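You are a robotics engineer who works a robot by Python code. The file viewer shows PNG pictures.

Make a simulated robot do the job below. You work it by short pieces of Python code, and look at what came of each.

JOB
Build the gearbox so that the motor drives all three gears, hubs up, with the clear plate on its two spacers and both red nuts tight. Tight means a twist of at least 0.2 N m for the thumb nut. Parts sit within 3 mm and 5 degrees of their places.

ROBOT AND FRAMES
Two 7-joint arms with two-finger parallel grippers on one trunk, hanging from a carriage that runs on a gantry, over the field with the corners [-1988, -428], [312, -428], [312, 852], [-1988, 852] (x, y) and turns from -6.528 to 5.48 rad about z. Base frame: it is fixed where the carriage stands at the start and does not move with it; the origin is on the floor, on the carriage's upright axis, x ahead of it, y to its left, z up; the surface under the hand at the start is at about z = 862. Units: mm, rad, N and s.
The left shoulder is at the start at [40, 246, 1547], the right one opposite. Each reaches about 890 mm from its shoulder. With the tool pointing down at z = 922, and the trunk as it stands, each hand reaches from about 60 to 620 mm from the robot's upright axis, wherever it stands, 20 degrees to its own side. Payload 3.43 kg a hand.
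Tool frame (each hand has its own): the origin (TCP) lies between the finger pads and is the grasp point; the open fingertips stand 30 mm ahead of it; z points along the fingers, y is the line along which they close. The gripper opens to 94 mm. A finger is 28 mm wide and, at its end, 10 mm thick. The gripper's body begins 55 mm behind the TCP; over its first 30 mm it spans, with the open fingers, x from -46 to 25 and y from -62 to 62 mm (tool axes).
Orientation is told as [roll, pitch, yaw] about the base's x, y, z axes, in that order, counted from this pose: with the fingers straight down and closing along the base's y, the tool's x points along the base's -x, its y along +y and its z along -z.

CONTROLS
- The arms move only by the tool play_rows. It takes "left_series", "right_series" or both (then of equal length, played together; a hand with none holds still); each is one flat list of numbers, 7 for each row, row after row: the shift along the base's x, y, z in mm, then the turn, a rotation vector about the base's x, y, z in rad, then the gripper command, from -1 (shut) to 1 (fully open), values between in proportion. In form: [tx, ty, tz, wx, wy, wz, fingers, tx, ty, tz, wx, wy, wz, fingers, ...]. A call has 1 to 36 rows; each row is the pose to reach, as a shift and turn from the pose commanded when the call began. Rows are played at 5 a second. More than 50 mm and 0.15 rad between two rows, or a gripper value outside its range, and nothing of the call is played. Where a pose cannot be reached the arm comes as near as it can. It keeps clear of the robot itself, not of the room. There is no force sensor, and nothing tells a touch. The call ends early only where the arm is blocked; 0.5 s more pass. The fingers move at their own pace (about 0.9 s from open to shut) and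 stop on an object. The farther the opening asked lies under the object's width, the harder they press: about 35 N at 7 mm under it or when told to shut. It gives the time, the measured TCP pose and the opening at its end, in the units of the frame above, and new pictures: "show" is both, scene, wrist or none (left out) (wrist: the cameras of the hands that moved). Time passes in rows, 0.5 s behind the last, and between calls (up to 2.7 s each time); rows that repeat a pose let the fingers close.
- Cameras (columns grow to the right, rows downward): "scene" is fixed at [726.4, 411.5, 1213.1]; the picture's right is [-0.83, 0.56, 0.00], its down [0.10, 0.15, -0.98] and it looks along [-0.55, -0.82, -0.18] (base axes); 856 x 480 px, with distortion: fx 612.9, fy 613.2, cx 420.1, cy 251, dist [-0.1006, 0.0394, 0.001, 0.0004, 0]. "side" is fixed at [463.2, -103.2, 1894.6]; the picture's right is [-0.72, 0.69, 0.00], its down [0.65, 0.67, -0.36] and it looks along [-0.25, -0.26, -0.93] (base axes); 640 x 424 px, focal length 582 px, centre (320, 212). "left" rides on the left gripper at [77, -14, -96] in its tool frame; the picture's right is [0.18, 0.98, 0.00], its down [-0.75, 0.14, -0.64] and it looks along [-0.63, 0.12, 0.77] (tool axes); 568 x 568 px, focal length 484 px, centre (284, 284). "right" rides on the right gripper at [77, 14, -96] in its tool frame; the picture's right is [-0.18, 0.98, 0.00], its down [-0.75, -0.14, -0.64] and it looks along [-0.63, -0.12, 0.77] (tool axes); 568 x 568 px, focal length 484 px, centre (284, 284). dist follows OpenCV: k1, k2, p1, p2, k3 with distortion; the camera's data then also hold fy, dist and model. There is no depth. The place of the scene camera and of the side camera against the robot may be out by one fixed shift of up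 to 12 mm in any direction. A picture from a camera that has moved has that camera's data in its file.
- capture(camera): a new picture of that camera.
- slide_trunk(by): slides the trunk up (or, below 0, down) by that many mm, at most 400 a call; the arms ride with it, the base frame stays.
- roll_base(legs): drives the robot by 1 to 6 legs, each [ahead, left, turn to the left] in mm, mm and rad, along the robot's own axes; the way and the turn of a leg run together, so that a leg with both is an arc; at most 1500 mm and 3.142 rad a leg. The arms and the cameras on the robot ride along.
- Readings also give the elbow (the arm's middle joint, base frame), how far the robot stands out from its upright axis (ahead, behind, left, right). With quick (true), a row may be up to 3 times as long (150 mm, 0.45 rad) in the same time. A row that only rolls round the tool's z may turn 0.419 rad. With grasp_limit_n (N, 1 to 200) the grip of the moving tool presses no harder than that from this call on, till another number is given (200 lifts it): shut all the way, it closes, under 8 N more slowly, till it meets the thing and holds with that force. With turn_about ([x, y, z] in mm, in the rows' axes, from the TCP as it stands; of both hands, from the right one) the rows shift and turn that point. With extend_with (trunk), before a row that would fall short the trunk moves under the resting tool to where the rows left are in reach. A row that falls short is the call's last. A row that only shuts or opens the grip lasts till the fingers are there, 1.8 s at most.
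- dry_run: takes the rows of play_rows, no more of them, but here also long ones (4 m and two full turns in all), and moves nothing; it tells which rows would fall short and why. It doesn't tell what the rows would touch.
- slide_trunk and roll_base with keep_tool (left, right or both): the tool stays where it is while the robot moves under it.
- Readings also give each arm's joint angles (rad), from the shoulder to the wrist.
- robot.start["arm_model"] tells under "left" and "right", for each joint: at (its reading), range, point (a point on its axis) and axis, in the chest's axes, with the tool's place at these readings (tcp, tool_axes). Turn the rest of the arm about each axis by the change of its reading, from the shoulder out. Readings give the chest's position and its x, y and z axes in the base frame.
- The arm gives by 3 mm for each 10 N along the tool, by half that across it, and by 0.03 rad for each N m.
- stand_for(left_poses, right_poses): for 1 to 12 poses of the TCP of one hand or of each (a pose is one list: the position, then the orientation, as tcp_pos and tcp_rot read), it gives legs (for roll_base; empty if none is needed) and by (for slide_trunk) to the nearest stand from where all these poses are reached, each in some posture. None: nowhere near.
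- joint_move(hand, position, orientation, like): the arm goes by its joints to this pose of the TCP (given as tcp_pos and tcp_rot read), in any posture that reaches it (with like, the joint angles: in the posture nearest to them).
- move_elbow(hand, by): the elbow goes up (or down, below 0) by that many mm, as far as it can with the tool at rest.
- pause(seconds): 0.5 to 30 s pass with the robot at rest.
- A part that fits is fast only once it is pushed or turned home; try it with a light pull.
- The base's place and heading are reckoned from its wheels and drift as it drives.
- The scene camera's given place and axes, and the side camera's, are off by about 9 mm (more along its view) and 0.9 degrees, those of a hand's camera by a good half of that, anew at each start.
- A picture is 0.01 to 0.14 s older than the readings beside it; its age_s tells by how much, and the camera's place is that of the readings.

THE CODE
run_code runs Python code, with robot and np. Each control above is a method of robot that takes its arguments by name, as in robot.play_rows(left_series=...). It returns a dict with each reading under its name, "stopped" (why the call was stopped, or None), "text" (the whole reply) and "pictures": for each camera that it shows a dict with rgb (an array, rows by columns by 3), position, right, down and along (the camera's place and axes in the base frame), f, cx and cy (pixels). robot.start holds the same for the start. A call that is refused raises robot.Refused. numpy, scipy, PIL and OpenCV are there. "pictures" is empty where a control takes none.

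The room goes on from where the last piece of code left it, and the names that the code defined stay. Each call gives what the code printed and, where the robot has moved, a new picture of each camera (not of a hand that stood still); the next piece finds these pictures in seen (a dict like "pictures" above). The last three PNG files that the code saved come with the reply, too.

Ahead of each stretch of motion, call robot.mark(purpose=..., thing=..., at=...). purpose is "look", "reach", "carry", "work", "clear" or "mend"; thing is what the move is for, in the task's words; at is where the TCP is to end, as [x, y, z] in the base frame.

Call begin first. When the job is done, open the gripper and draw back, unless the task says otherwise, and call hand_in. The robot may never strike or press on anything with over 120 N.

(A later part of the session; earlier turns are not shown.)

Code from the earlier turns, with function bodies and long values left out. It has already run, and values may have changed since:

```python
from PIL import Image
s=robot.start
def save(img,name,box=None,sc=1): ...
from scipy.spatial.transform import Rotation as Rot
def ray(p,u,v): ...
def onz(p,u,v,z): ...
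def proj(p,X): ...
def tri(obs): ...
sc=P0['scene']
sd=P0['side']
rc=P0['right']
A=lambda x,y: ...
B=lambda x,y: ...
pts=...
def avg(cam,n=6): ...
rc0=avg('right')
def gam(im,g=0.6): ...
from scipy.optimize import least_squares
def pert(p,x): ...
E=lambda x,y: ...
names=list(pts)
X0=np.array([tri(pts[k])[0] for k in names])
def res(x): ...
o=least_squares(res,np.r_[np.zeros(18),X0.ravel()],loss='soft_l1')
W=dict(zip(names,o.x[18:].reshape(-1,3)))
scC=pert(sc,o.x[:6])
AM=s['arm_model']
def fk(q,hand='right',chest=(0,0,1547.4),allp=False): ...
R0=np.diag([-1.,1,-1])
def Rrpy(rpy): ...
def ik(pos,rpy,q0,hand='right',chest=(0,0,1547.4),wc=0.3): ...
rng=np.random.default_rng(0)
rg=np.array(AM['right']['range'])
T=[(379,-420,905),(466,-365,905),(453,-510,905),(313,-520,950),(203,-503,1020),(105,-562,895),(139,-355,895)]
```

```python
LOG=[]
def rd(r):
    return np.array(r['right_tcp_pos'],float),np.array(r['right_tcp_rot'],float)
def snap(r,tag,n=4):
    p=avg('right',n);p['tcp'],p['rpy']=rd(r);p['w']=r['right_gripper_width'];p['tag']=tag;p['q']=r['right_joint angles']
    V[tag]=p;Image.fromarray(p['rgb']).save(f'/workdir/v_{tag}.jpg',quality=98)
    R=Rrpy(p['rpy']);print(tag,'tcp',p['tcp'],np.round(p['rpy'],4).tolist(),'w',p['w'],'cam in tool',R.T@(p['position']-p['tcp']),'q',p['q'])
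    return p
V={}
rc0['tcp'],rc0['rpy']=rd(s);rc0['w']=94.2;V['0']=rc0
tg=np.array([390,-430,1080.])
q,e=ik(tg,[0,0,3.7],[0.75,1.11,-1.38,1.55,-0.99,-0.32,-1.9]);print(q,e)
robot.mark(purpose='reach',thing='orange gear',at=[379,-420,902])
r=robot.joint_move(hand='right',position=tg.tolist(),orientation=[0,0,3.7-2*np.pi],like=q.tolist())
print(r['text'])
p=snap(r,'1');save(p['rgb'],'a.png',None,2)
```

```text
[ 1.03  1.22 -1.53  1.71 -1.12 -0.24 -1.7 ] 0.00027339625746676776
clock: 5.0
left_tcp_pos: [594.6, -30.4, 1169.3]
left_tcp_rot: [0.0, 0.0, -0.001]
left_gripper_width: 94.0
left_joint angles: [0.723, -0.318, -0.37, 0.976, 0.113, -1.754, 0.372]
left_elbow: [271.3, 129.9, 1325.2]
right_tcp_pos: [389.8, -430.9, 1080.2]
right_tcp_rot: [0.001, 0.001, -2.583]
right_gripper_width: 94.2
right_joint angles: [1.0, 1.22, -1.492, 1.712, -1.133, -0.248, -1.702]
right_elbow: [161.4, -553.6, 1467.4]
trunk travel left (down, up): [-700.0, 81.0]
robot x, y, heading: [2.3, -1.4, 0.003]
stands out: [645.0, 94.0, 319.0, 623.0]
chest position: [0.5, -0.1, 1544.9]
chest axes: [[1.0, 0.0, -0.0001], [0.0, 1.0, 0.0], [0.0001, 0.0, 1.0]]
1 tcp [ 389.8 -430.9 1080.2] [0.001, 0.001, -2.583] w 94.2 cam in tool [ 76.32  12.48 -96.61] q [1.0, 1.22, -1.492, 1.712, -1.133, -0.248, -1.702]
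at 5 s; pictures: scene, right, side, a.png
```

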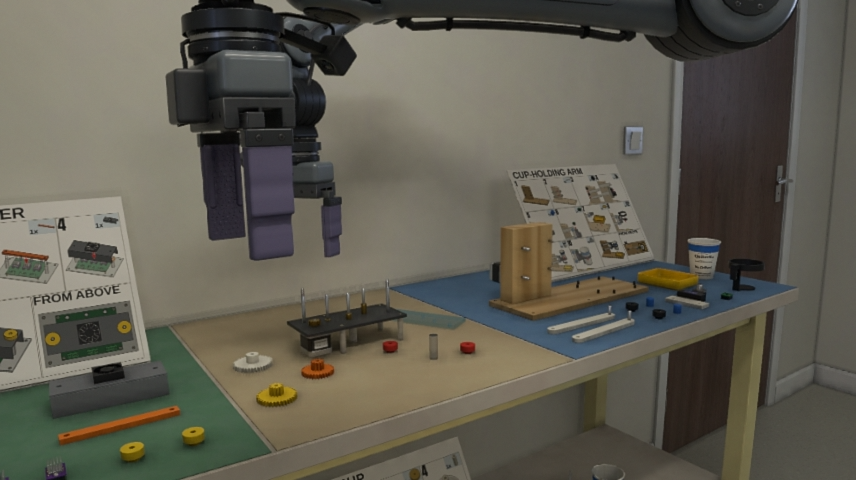

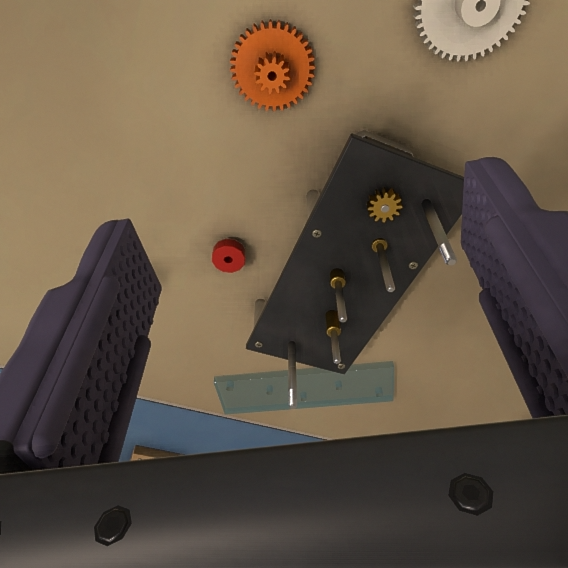

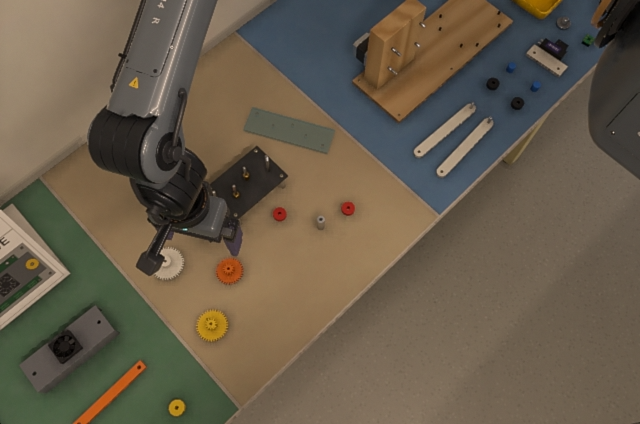

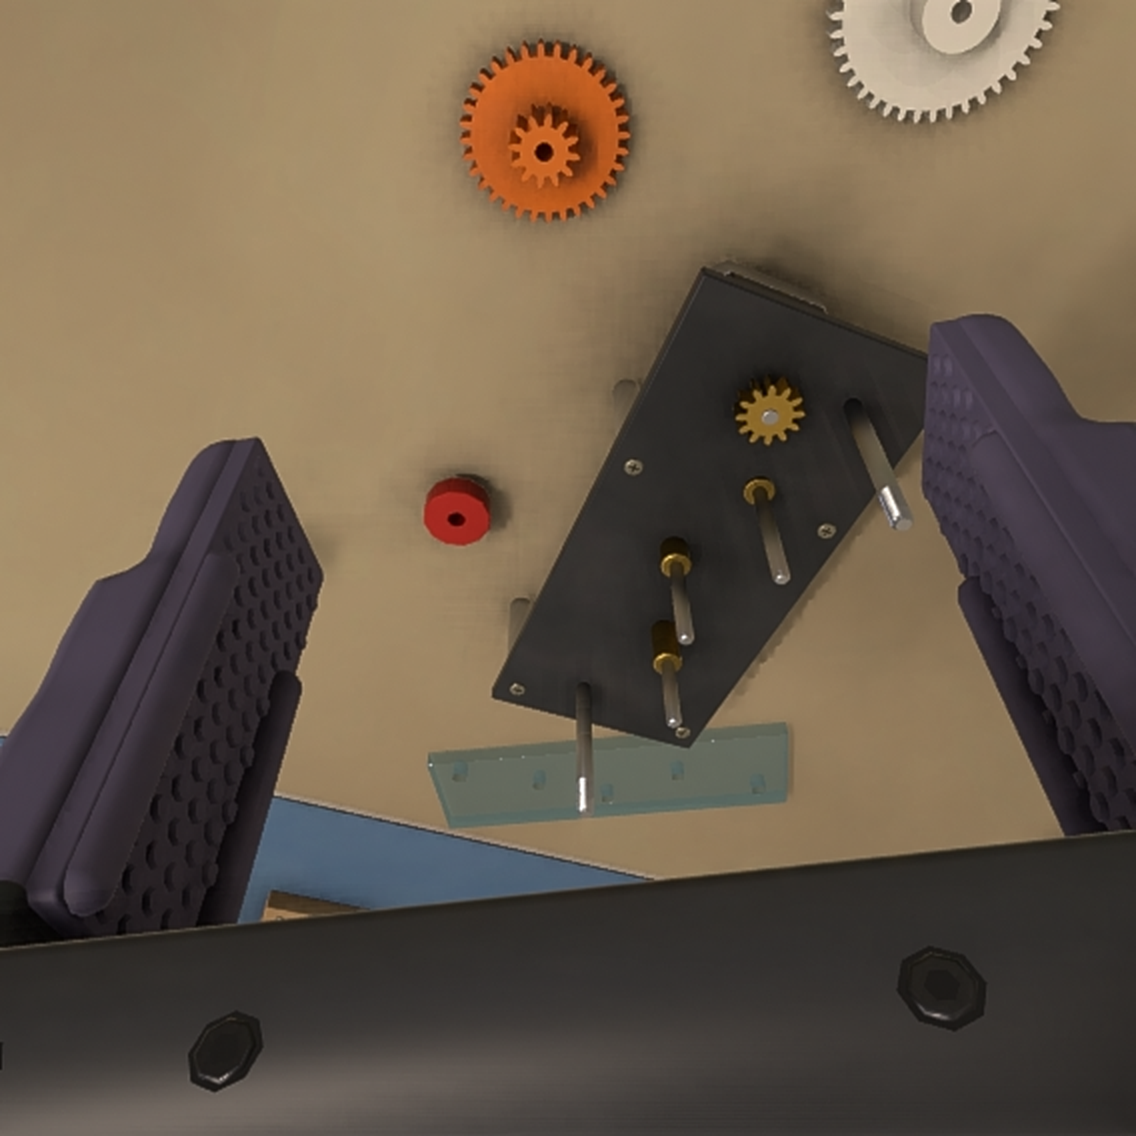

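```python
from PIL import ImageDraw
def zoom(p,box,sc,name,g=0.75,marks=(),grid=True):
    im=Image.fromarray(gam(p['rgb'],g)).crop(box);im=im.resize((im.width*sc,im.height*sc),Image.BICUBIC)
    d=ImageDraw.Draw(im)
    if grid:
        st=10 if sc>=5 else 20
        for u in range((box[0]//st+1)*st,box[2],st):
            x=(u-box[0]+.5)*sc;d.line([x,0,x,6],fill=(0,255,255));d.text((x-8,7),str(u),fill=(0,255,255))
        for v in range((box[1]//st+1)*st,box[3],st):
            y=(v-box[1]+.5)*sc;d.line([0,y,6,y],fill=(0,255,255));d.text((8,y-5),str(v),fill=(0,255,255))
    for m in marks:
        m=np.atleast_2d(m);xy=(m-box[:2]+.5)*sc
        if len(m)==1:
            x,y=xy[0];d.line([x-5,y,x+5,y],fill=(0,255,0));d.line([x,y-5,x,y+5],fill=(0,255,0))
        else: d.line([tuple(a) for a in xy],fill=(0,255,0))
    im.save(name)
zoom(V['1'],(300,125,470,305),7,'a.png')
zoom(V['1'],(205,260,405,420),7,'b.png')
zoom(V['1'],(220,10,330,120),9,'c.png')
```

```text
at 5 s; pictures: a.png, b.png, c.png
```

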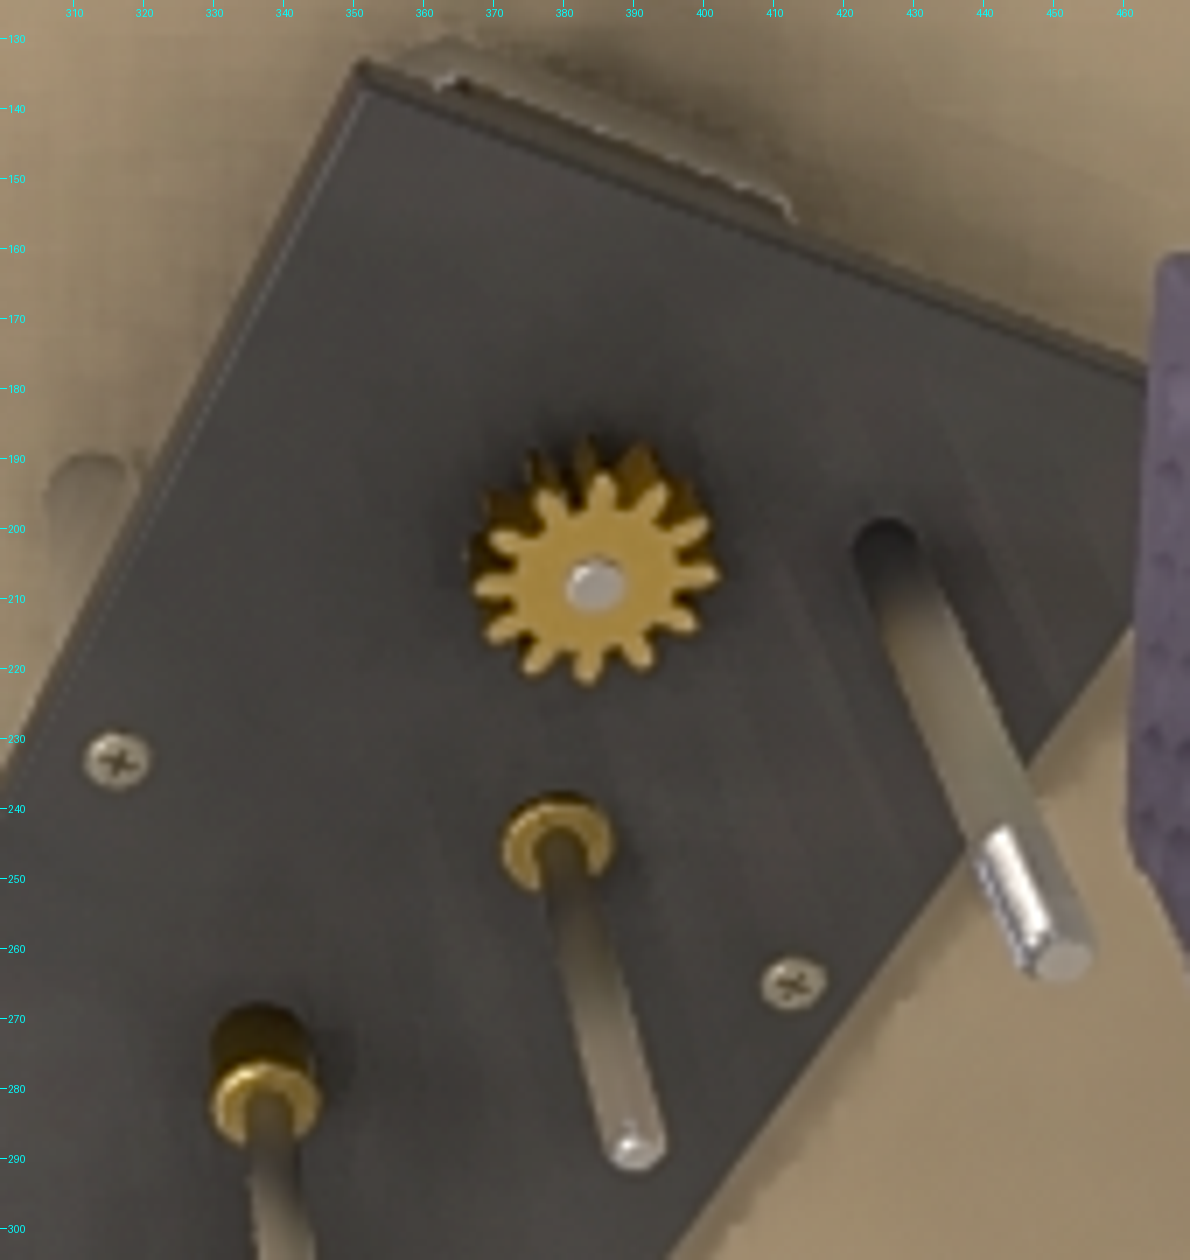

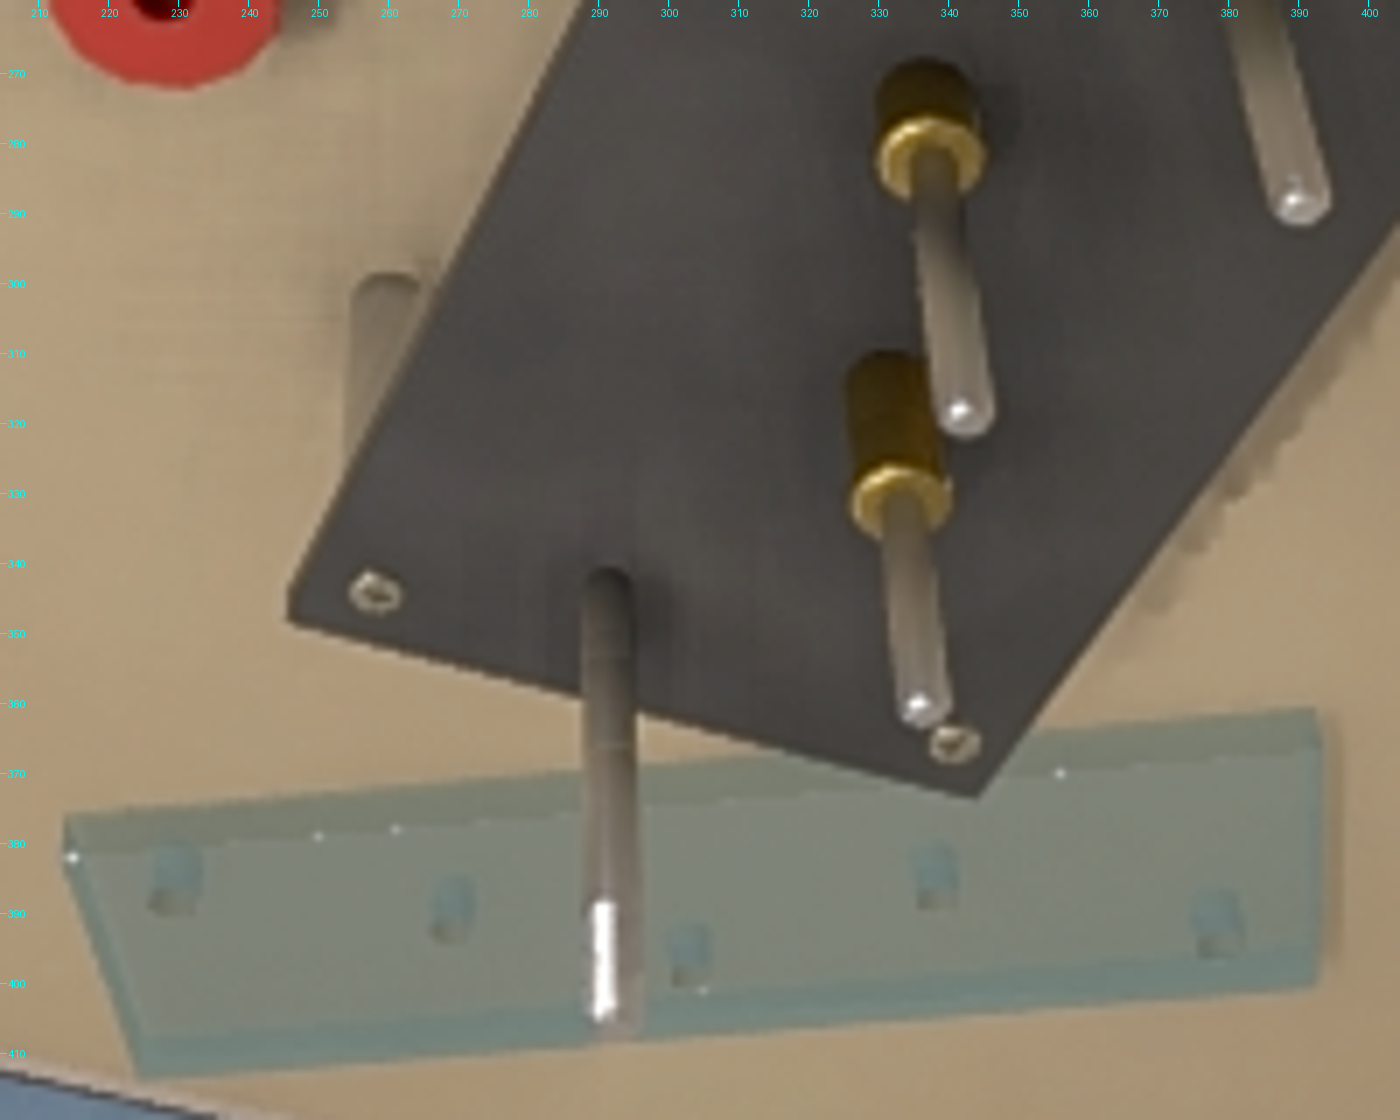

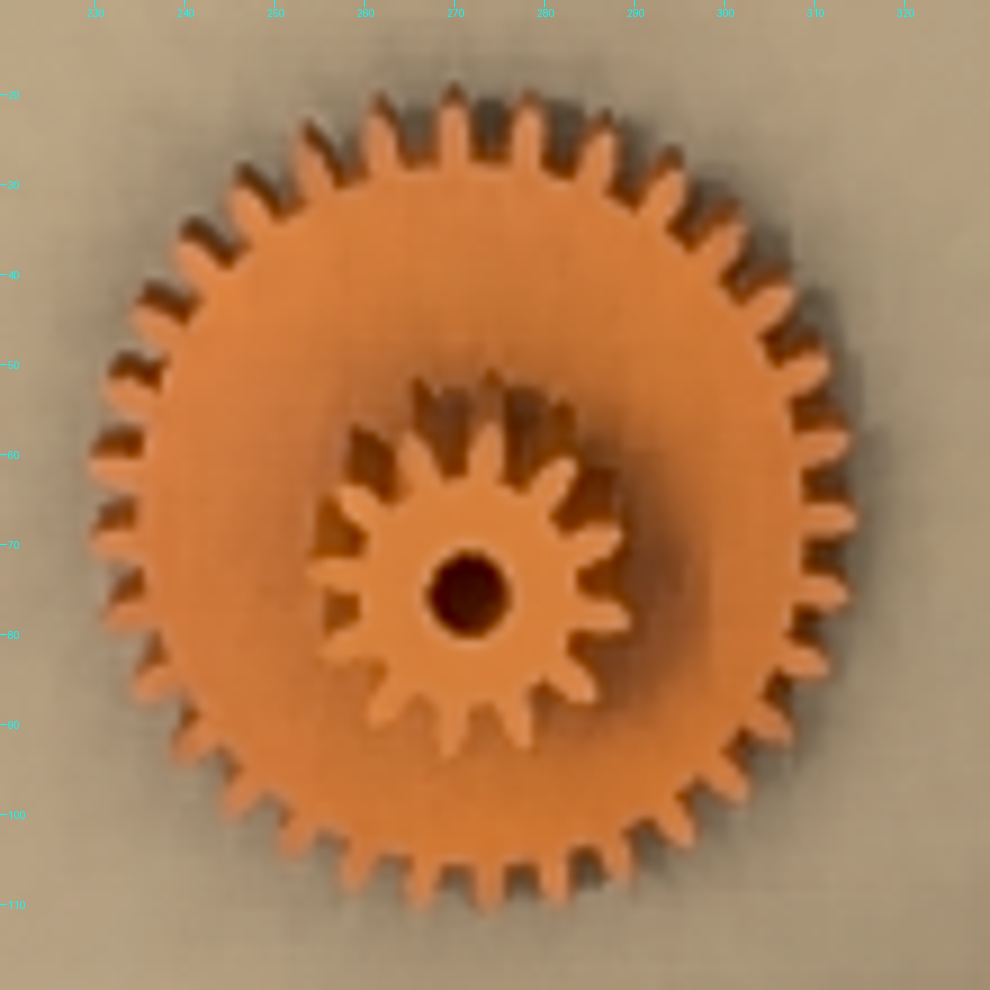

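```python
OBS={}
def pick(view,box,sc,sig=.4,**kw):
    for k,(x,y) in kw.items(): OBS.setdefault(view,{})[k]=(box[0]+x/sc-.5,box[1]+y/sc-.5,sig)
pick('1',(300,125),7,c1=(365,92),scr1=(117,760),scr4=(793,983),motor=(596,586),col1=(558,846),col2=(266,1105),sh1=(636,1151),postA=(1061,960),pbA=(886,549))
pick('1',(205,260),7,scr2=(375,592),scr3=(954,743),c2=(287,622),c3=(977,799),col3=(901,502),sh2=(966,419),sh3=(926,710),postB=(612,1025),pbB=(608,584))
pick('1',(220,10),9,orange=(469,595))
pick('1',(0,0),2,white=(962,11),nut1=(456,519),sig=.5)
pick('0',(140,0),4,white=(454,446),yellow=(1080,386),orange=(802,12),c1=(551,62),c4=(123,153),postA=(163,78))
for k,o_ in pts.items():
    for p,u,v in o_:
        if p is sc: OBS.setdefault('sc',{})[k]=(u,v,1.5 if k.startswith('mat') else .7)
        if p is sd: OBS.setdefault('sd',{})[k]=(u,v,1.5 if k.startswith('mat') else .7)
OBS['sc']['postA']=(*E(219,104)[1:],.7)
for k in('pl1','pl2'): OBS['sc'].pop(k);OBS['sd'].pop(k)
CN=np.array([77,14,-96.])
RCN=(Rrpy(V['0']['rpy']).T@np.array([V['0'][k] for k in('right','down','along')]).T)
RC1=(Rrpy(V['1']['rpy']).T@np.array([V['1'][k] for k in('right','down','along')]).T)
print(np.round(RCN,4).tolist(),np.round(RC1,4).tolist())
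RCN=Rot.from_matrix((RCN+RC1)/2).as_matrix()
COAX=[('sh1','col1'),('sh2','col2'),('sh3','col3'),('postA','pbA'),('postB','pbB')]
SAMEZ=[['c1','c2','c3','c4','pbA','pbB'],['sh1','sh2','sh3'],['postA','postB'],['scr1','scr2','scr3','scr4']]
def toolpose(p,mode):
    if mode=='tcp': return p['tcp'],Rrpy(p['rpy'])
    R=Rot.from_matrix(np.array([p[k] for k in('right','down','along')]).T).as_matrix()@RCN.T
    return p['position']-R@CN,R
def wcam(t,R,m):
    Rc=R@Rot.from_rotvec(m[3:6]).as_matrix()@RCN
    return dict(position=t+R@(CN+m[:3]),right=Rc[:,0],down=Rc[:,1],along=Rc[:,2],f=484.2*(1+(m[6] if len(m)>6 else 0)),cx=284,cy=284)
TOBS=[]  # (tool point, u, v, sigma)
def BA(mode='cam',sp=.4,sr=.0015,verbose=True,fixed=True):
    views=[v for v in OBS if v not in('sc','sd')]
    names=sorted({k for v in OBS for k in OBS[v]})
    X0=[]
    for k in names:
        if k in W: X0.append(W[k]);continue
        ob=[({'sc':sc,'sd':sd}.get(v) or V[v],*OBS[v][k][:2]) for v in OBS if k in OBS[v]]
        X0.append(tri(ob)[0] if len(ob)>1 else onz(*ob[0],910))
    nv=len(views);ix={k:i for i,k in enumerate(names)};X0=np.array(X0)
    base={v:toolpose(V[v],mode) for v in views}
    def unpack(x):
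        cams={'sc':pert(sc,x[7:13]),'sd':pert(sd,x[13:19])};tp={}
        for i,v in enumerate(views):
            d=x[19+6*i:25+6*i];t,R=base[v];tp[v]=(t+d[:3],Rot.from_rotvec(d[3:]).as_matrix()@R);cams[v]=wcam(*tp[v],x[:7])
        return cams,x[19+6*nv:].reshape(-1,3),tp
    def res(x,show=False):
        cams,X,_=unpack(x);r=[]
        for v in OBS:
            ks=list(OBS[v]);ob=np.array([OBS[v][k] for k in ks])
            e=proj(cams[v],X[[ix[k] for k in ks]])-ob[:,:2];r.append((e/ob[:,2:]).ravel())
            if show: print(v,'rms %.2f'%np.sqrt((e**2).mean()),{k:np.round(a,1).tolist() for k,a,sg in zip(ks,e,ob[:,2]) if np.abs(a).max()>2*sg})
        c0=wcam(np.zeros(3),np.eye(3),x[:7])
        for pt,u,v,sg in TOBS: r.append((proj(c0,pt)-[u,v])/sg)
        for a,b in COAX:
            if a in ix and b in ix: r.append((X[ix[a],:2]-X[ix[b],:2])/.1)
        for g in SAMEZ:
            z=np.array([X[ix[k],2] for k in g if k in ix]);r.append((z-z.mean())/.1)
        r.append(np.array([(X[ix[k],2]-862)/2 for k in names if k.startswith('mat')]))
        r.append((X-X0).ravel()/200)
        r+= [x[:3]/3,x[3:6]/.006,x[6:7]/.003,x[7:10]/8,x[10:13]/.01,x[13:16]/8,x[16:19]/.01]
        r.append((x[19:19+6*nv].reshape(-1,6)/[sp,sp,sp,sr,sr,sr]).ravel())
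        return np.concatenate(r)
    o=least_squares(res,np.r_[np.zeros(19+6*nv),X0.ravel()],loss='soft_l1',f_scale=2,x_scale='jac')
    cams,X,tp=unpack(o.x);C=np.linalg.inv(o.jac.T@o.jac);sg=np.sqrt(np.diag(C))
    print(mode,'cost %.1f'%o.cost,'mount',o.x[:3],np.degrees(o.x[3:6]),round(o.x[6],4),'+-',sg[:3],np.degrees(sg[3:6]))
    if verbose:
        res(o.x,True)
        for i,v in enumerate(views): print(v,o.x[19+6*i:22+6*i],o.x[22+6*i:25+6*i]*1000)
        for k in names: print(k,X[ix[k]],sg[19+6*nv+3*ix[k]:][:3])
    return dict(m=o.x[:7],cams=cams,X=dict(zip(names,X)),tp=tp)
b=BA('tcp',verbose=False);b=BA('cam')
```

```text
[[-0.1851, -0.7544, -0.6297], [0.9827, -0.1421, -0.1187], [0.0001, -0.6408, 0.7676]] [[-0.1839, -0.7537, -0.6309], [0.9829, -0.1403, -0.1189], [0.0012, -0.6421, 0.7667]]
tcp cost 16.8 mount [ 3.47 -2.28  3.73] [ 0.09 -0.28  0.15] 0.0005 +- [1.24 1.03 2.17] [0.15 0.18 0.27]
cam cost 16.9 mount [ 3.81 -2.42  3.7 ] [ 0.1  -0.21  0.17] 0.0008 +- [1.24 1.03 2.17] [0.15 0.18 0.27]
1 rms 0.10 {}
0 rms 0.12 {}
sc rms 0.47 {}
sd rms 0.41 {}
1 [ 0.02  0.02 -0.01] [0.03 0.34 0.06]
0 [-0.03 -0.03 -0.04] [ 0.14 -0.09 -0.19]
c1 [ 371.45 -472.87  911.11] [0.54 0.53 1.86]
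c2 [ 183.43 -472.23  911.11] [1.32 1.13 1.86]
c3 [ 183.72 -558.92  911.1 ] [1.43 1.31 1.86]
c4 [ 371.28 -560.23  911.1 ] [0.81 0.79 1.86]
col1 [ 312.3  -522.17  913.16] [0.95 0.87 2.1 ]
col2 [ 279.5  -506.77  921.21] [1.08 0.9  2.07]
col3 [ 242.8  -520.07  929.17] [1.28 1.05 2.03]
matA [ 517.83 -820.51  862.52] [2.99 4.77 1.9 ]
matB [  16.3  -815.95  862.37] [4.23 5.2  1.91]
matC [ 519.1  -228.82  861.62] [2.02 2.89 1.77]
matD [  18.96 -231.59  862.55] [3.59 3.33 1.84]
motor [ 341.66 -508.9   919.55] [0.97 0.95 2.3 ]
nut1 [ 239.42 -437.24  879.35] [1.3  0.95 2.15]
nut2 [ 138.23 -356.02  879.64] [2.02 2.04 2.46]
orange [ 377.95 -421.77  882.05] [0.57 0.54 2.02]
pbA [ 350.17 -534.66  911.11] [0.67 0.64 1.86]
pbB [ 202.56 -503.77  911.11] [1.22 1.08 1.86]
postA [ 350.16 -534.65  970.68] [0.66 0.64 1.83]
postB [ 202.56 -503.76  970.65] [1.22 1.08 1.83]
scr1 [ 305.3  -480.2   911.65] [0.86 0.74 1.94]
scr2 [ 192.28 -479.76  911.64] [1.41 1.14 1.94]
scr3 [ 192.48 -551.71  911.64] [1.5  1.32 1.94]
scr4 [ 305.24 -552.11  911.64] [0.98 0.96 1.94]
sh1 [ 312.3  -522.17  957.09] [0.94 0.87 1.92]
sh2 [ 279.5  -506.78  957.1 ] [1.07 0.9  1.92]
sh3 [ 242.8  -520.09  957.09] [1.28 1.05 1.92]
sp [ 197.7  -368.79  903.27] [1.72 1.85 2.34]
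white [ 451.67 -512.33  882.16] [0.65 0.79 2.12]
yellow [ 465.1  -367.59  882.6 ] [0.83 0.82 2.08]
at 5 s; pictures: none, as the robot has not moved
```

```python
def fing(w,m):
    c0=wcam(np.zeros(3),np.eye(3),m)
    return [proj(c0,np.array([[14,y,-10],[14,y,30],[-14,y,30],[-14,y,-10]])) for y in(-w/2,w/2)]
f=fing(94.2,b['m']);print(f)
zoom(V['1'],(70,200,190,340),8,'a.png',.55,marks=f)
zoom(V['1'],(440,140,560,290),8,'b.png',.55,marks=f)
```

```text
[array([[ 90.07, 307.7 ],
       [131.79, 215.25],
       [164.41, 286.27],
       [136.04, 382.83]]), array([[512.47, 246.03],
       [459.56, 159.83],
       [455.76, 242.91],
       [499.78, 337.65]])]
at 5 s; pictures: a.png, b.png
```

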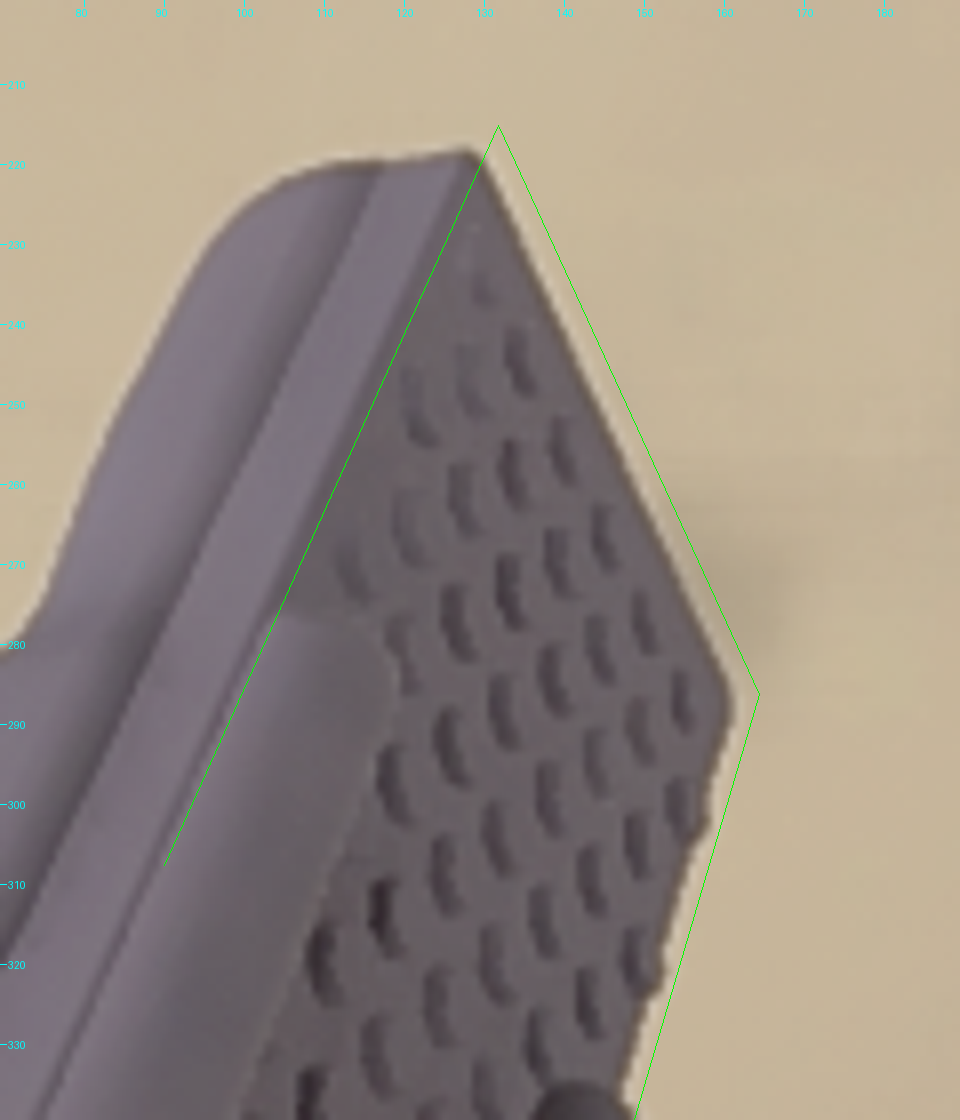

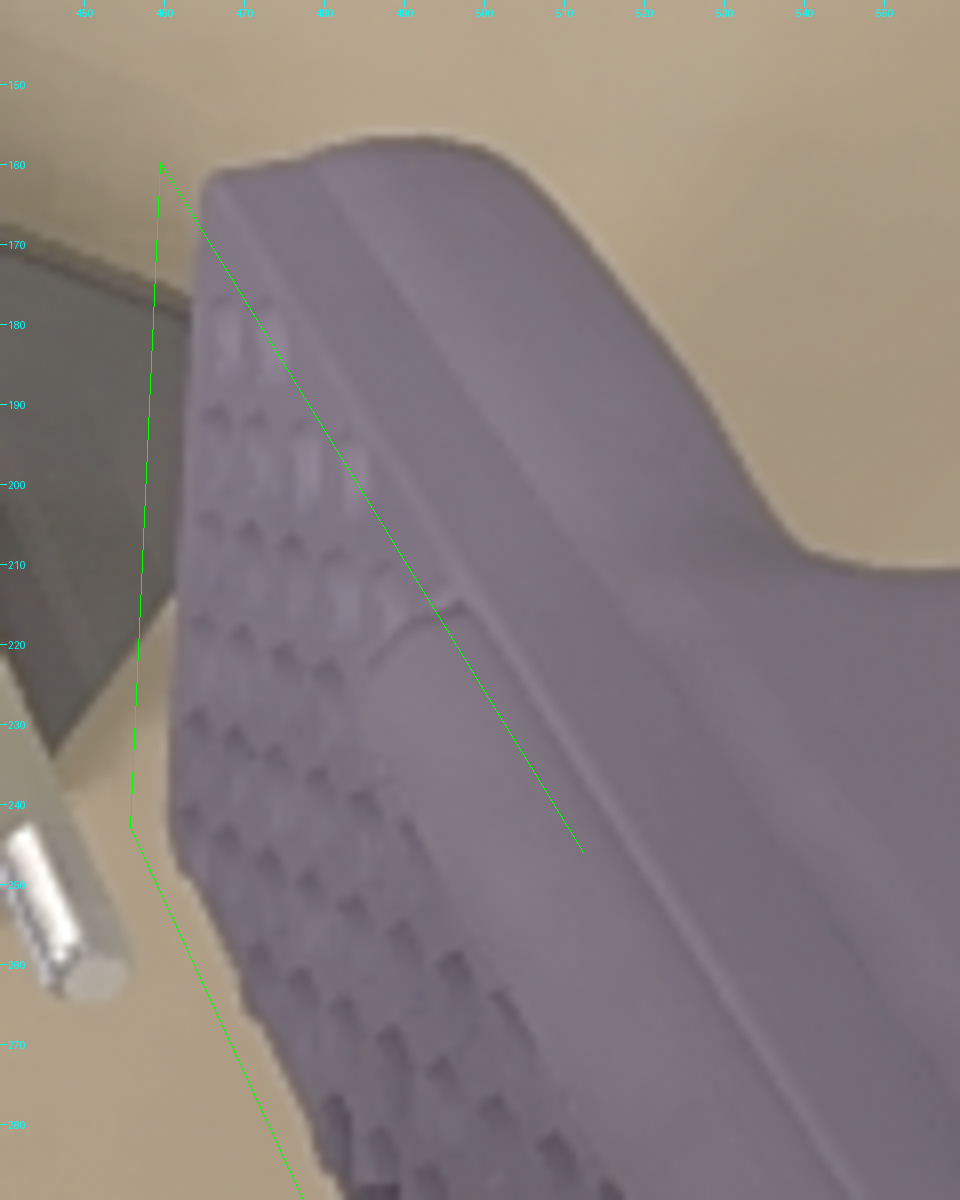

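```python
from scipy.ndimage import map_coordinates, gaussian_filter
def samp(cam,img,X):
    uv=proj(cam,X.reshape(-1,3))
    return np.stack([map_coordinates(img[...,c].astype(float),[uv[:,1],uv[:,0]],order=3,mode='nearest') for c in range(3)],-1).reshape(X.shape[:-1]+(3,))
def topdown(cam,img,c,half,sc=12,hy=None):
    hy=hy or half
    xs=np.arange(-half,half,1/sc);ys=np.arange(hy,-hy,-1/sc);gx,gy=np.meshgrid(xs,ys)
    return np.clip(samp(cam,img,np.stack([c[0]+gx,c[1]+gy,0*gx+c[2]],-1)),0,255).astype(np.uint8)
def ringphase(cam,img,c,r,N=None,ang=(0,360),ch=None):
    a=np.radians(np.arange(ang[0],ang[1],.5));out=[]
    v=np.mean([samp(cam,img,np.stack([c[0]+rr*np.cos(a),c[1]+rr*np.sin(a),0*a+c[2]],-1)) for rr in(r-.3,r,r+.3)],0)
    v=v@np.array(ch if ch is not None else [1,1,1.]);v=v-gaussian_filter(v,30,mode='wrap' if ang[1]-ang[0]==360 else 'nearest')
    w=np.ones(len(a)) if ang[1]-ang[0]==360 else np.hanning(len(a))
    Ns=[N] if N else range(8,60);F={n:(v*w*np.exp(1j*n*a)).sum()/w.sum() for n in Ns}
    n=max(F,key=lambda n:abs(F[n]));return n,round(np.degrees(np.angle(F[n]))/n%(360/n),2),round(abs(F[n]),1)
cm=b['cams'];X=b['X']
ims=[topdown(cm['1'],V['1']['rgb'],[*X['orange'][:2],868],36,7),topdown(cm['0'],V['0']['rgb'],[*X['yellow'][:2],868],36,7),topdown(cm['0'],V['0']['rgb'],[*X['white'][:2],868],36,7)]
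ims2=[topdown(cm['1'],V['1']['rgb'],X['orange'],18,14),topdown(cm['0'],V['0']['rgb'],X['yellow'],18,14),topdown(cm['1'],V['1']['rgb'],[*X['motor'][:2],919],18,14)]
save(np.vstack([np.hstack(ims),np.hstack(ims2)]),'a.png')
print('orange',ringphase(cm['1'],V['1']['rgb'],[*X['orange'][:2],868],24,ch=[1,0,-1]),ringphase(cm['1'],V['1']['rgb'],X['orange'],9,ch=[1,0,0]))
print('yellow',[ringphase(cm['0'],V['0']['rgb'],[*X['yellow'][:2],868],r,ch=[1,1,-1]) for r in(27,28.5,30)],ringphase(cm['0'],V['0']['rgb'],X['yellow'],9,ch=[1,0,0]))
print('white',[ringphase(cm['0'],V['0']['rgb'],[*X['white'][:2],868],r) for r in(28.5,30,31.5)])
print('motor',ringphase(cm['1'],V['1']['rgb'],[*X['motor'][:2],919],9))
```

```text
orange (32, np.float64(0.62), np.float64(23.2)) (12, np.float64(12.76), np.float64(24.3))
yellow [(36, np.float64(6.97), np.float64(28.2)), (36, np.float64(6.74), np.float64(10.8)), (38, np.float64(7.5), np.float64(2.8))] (12, np.float64(16.74), np.float64(24.8))
white [(40, np.float64(0.91), np.float64(60.9)), (40, np.float64(0.84), np.float64(97.4)), (40, np.float64(0.79), np.float64(42.4))]
motor (12, np.float64(24.81), np.float64(73.5))
at 5 s; pictures: a.png
```

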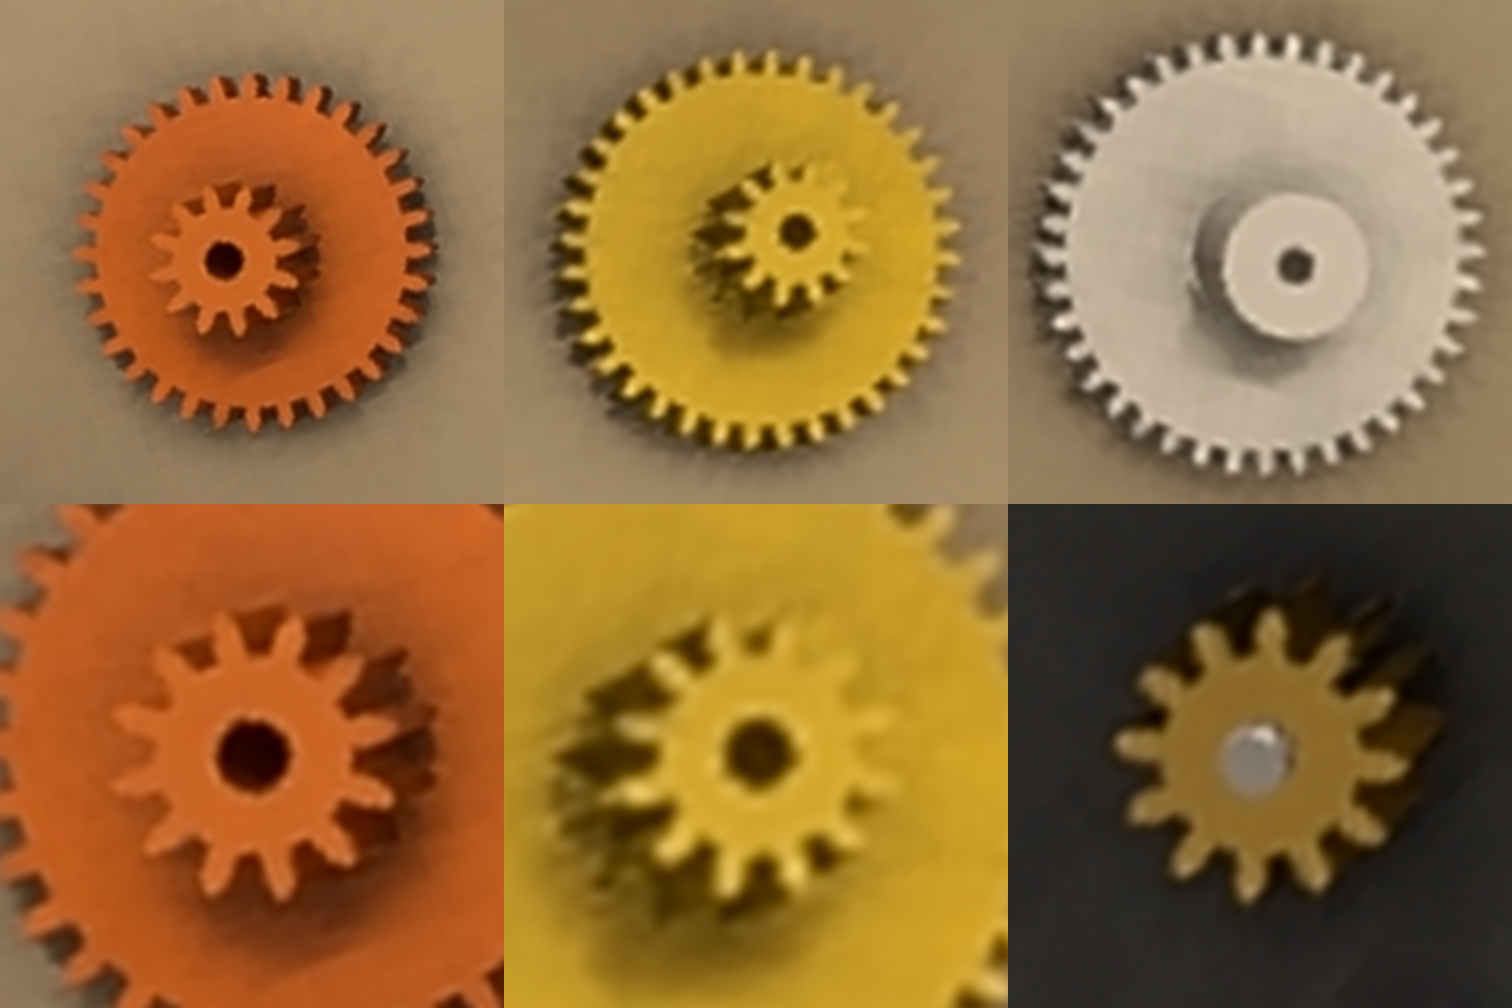

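```python
CMD=dict(p=np.array([390,-430,1080.]),yaw=3.7,w=94.)
def rows_abs(R,**kw):
    """R: list of [x,y,z,yaw,w] absolute commanded poses"""
    out=None
    for i in range(0,len(R),36):
        ch=np.array(R[i:i+36],float);ser=[]
        for x in ch: ser+=[*(x[:3]-CMD['p']),0,0,x[3]-CMD['yaw'],float(np.clip(x[4]/47-1,-1,1))]
        out=robot.play_rows(right_series=[float(a) for a in ser],**kw)
        CMD.update(p=ch[-1,:3].copy(),yaw=ch[-1,3],w=ch[-1,4])
        t,rpy=rd(out);dy=(rpy[2]-CMD['yaw']+np.pi)%(2*np.pi)-np.pi
        print('t',out['clock'],'cmd',CMD['p'],round(np.degrees(CMD['yaw']),1),'err',t-CMD['p'],np.round([rpy[0],rpy[1],dy],3).tolist(),'w',out['right_gripper_width'],'stopped',out['stopped'],'q',out['right_joint angles'])
        if out['stopped']: print(out['text']);break
    return out
def plan(wps,v=35,wv=.13,rnd=0,start=None):
    P=np.array([start if start is not None else [*CMD['p'],CMD['yaw'],CMD['w']]]+[list(w) for w in wps],float)
    L=np.maximum(np.linalg.norm(np.diff(P[:,:3],axis=0),axis=1)/v,np.abs(np.diff(P[:,3]))/wv)+1e-6
    S=np.r_[0,np.cumsum(L)];n=max(1,int(np.ceil(S[-1]+(1.2 if S[-1]>1 else 0))))
    vel=np.minimum(1,np.minimum(np.arange(n)+.6,n-np.arange(n)-.6)/1.2);ss=np.cumsum(vel)/vel.sum()*S[-1]
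    f=lambda q:np.array([np.interp(q,S,P[:,k]) for k in range(5)])
    out=[]
    for q in ss:
        h=min(rnd,q,S[-1]-q);out.append(np.mean([f(q+d) for d in np.linspace(-h,h,7)],0))
    return out
rad=np.radians
robot.mark(purpose='reach',thing='orange gear',at=[378,-421.8,900.5])
r=rows_abs(plan([[378,-421.8,1000,rad(209),55],[378,-421.8,935,rad(207.8),40]],rnd=.5))
p=snap(r,'2');save(gam(p['rgb'],.8),'a.png',None,2)
```

```text
t 6.5 cmd [ 378.  -421.8  935. ] 207.8 err [-1.2  0.7 -0.4] [0.002, 0.001, 0.0] w 39.9 stopped None q [0.78, 0.997, -1.569, 1.37, -0.817, -0.265, -1.789]
2 tcp [ 376.8 -421.1  934.6] [0.002, 0.001, -2.656] w 39.9 cam in tool [ 76.97  13.29 -98.2 ] q [0.78, 0.997, -1.569, 1.37, -0.817, -0.265, -1.789]
at 7 s; pictures: scene, right, side, a.png
```

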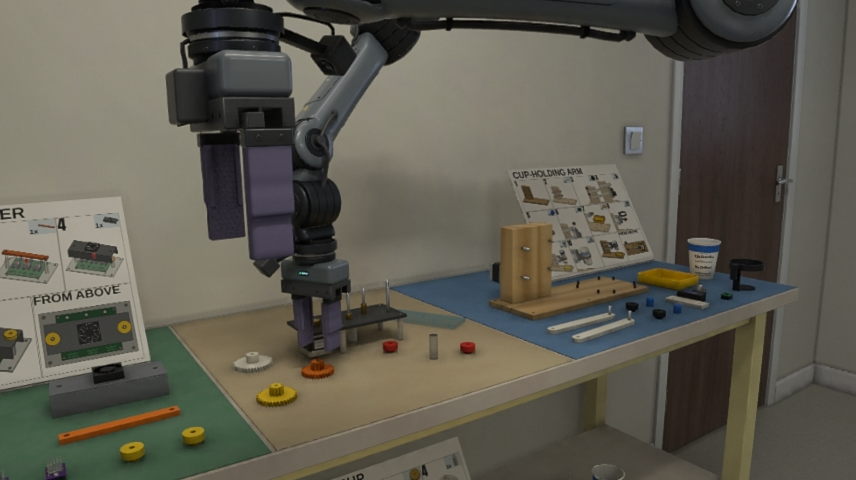

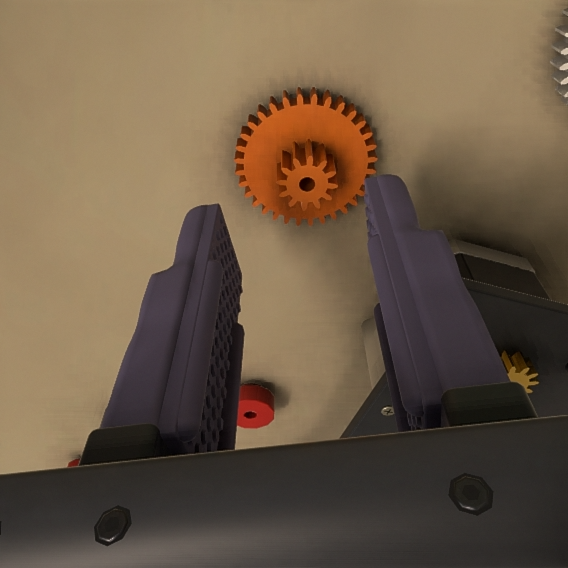

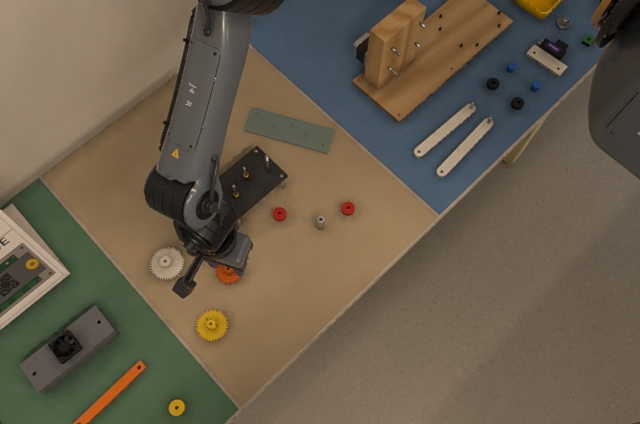

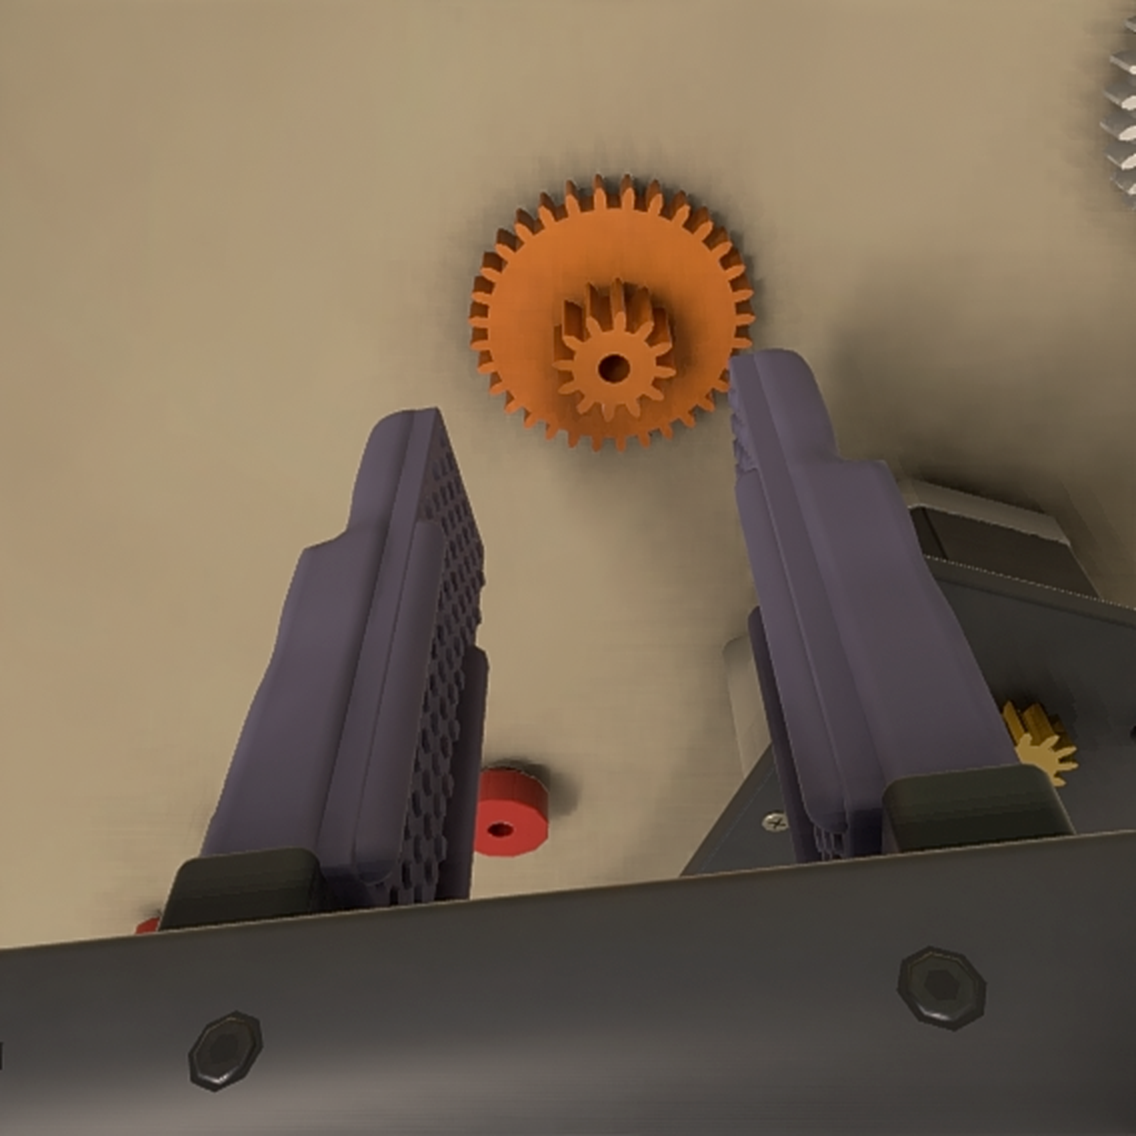

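```python
def blob(p,u,v,r,dark=True,ch=(1,1,1),frac=.5):
    g=p['rgb'].astype(float)@np.array(ch,float);g=g if dark else -g
    for it in range(3):
        xs=np.arange(u-r,u+r,.2);ys=np.arange(v-r,v+r,.2);gx,gy=np.meshgrid(xs,ys)
        a=map_coordinates(g,[gy,gx],order=1);d=np.hypot(gx-u,gy-v)
        hi=np.median(a[(d>r*.85)&(d<r)]);lo=np.percentile(a[d<r*.7],30)
        m=(a<lo+frac*(hi-lo))&(d<r);u,v=gx[m].mean(),gy[m].mean()
    return round(u,2),round(v,2),round(2*np.sqrt(m.sum()*.04/np.pi),2)
def addblob(view,k,u,v,r,sig=.25,**kw):
    a=blob(V[view],u,v,r,**kw);print(view,k,a,OBS.get(view,{}).get(k));OBS.setdefault(view,{})[k]=(a[0],a[1],sig)
addblob('2','orange',306.5,184,12);addblob('2','nut1',250,414.5,9,sig=.4,ch=(1,0,0));addblob('1','orange',271.6,75.6,8);addblob('1','nut1',227.5,259,7,ch=(1,0,0))
addblob('1','white',480.5,5,8,sig=.5);addblob('0','white',253,111,5);addblob('0','yellow',409.5,96,4.5)
zoom(V['2'],(360,330,560,440),7,'a.png')
zoom(V['2'],(170,160,420,300),6,'b.png',.55,marks=fing(39.9,b['m']))
```

```text
2 orange (np.float64(306.48), np.float64(183.87), np.float64(14.75)) None
2 nut1 (np.float64(249.57), np.float64(414.51), np.float64(9.36)) None
1 orange (np.float64(271.57), np.float64(75.6), np.float64(9.06)) (271.6111111111111, 75.61111111111111, 0.4)
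1 nut1 (np.float64(227.67), np.float64(259.24), np.float64(7.6)) (227.5, 259.0, 0.5)
1 white (np.float64(480.26), np.float64(2.29), np.float64(12.84)) (480.5, 5.0, 0.5)
0 white (np.float64(253.13), np.float64(110.97), np.float64(5.32)) (253.0, 111.0, 0.4)
0 yellow (np.float64(409.7), np.float64(96.15), np.float64(5.43)) (409.5, 96.0, 0.4)
at 7 s; pictures: a.png, b.png
```

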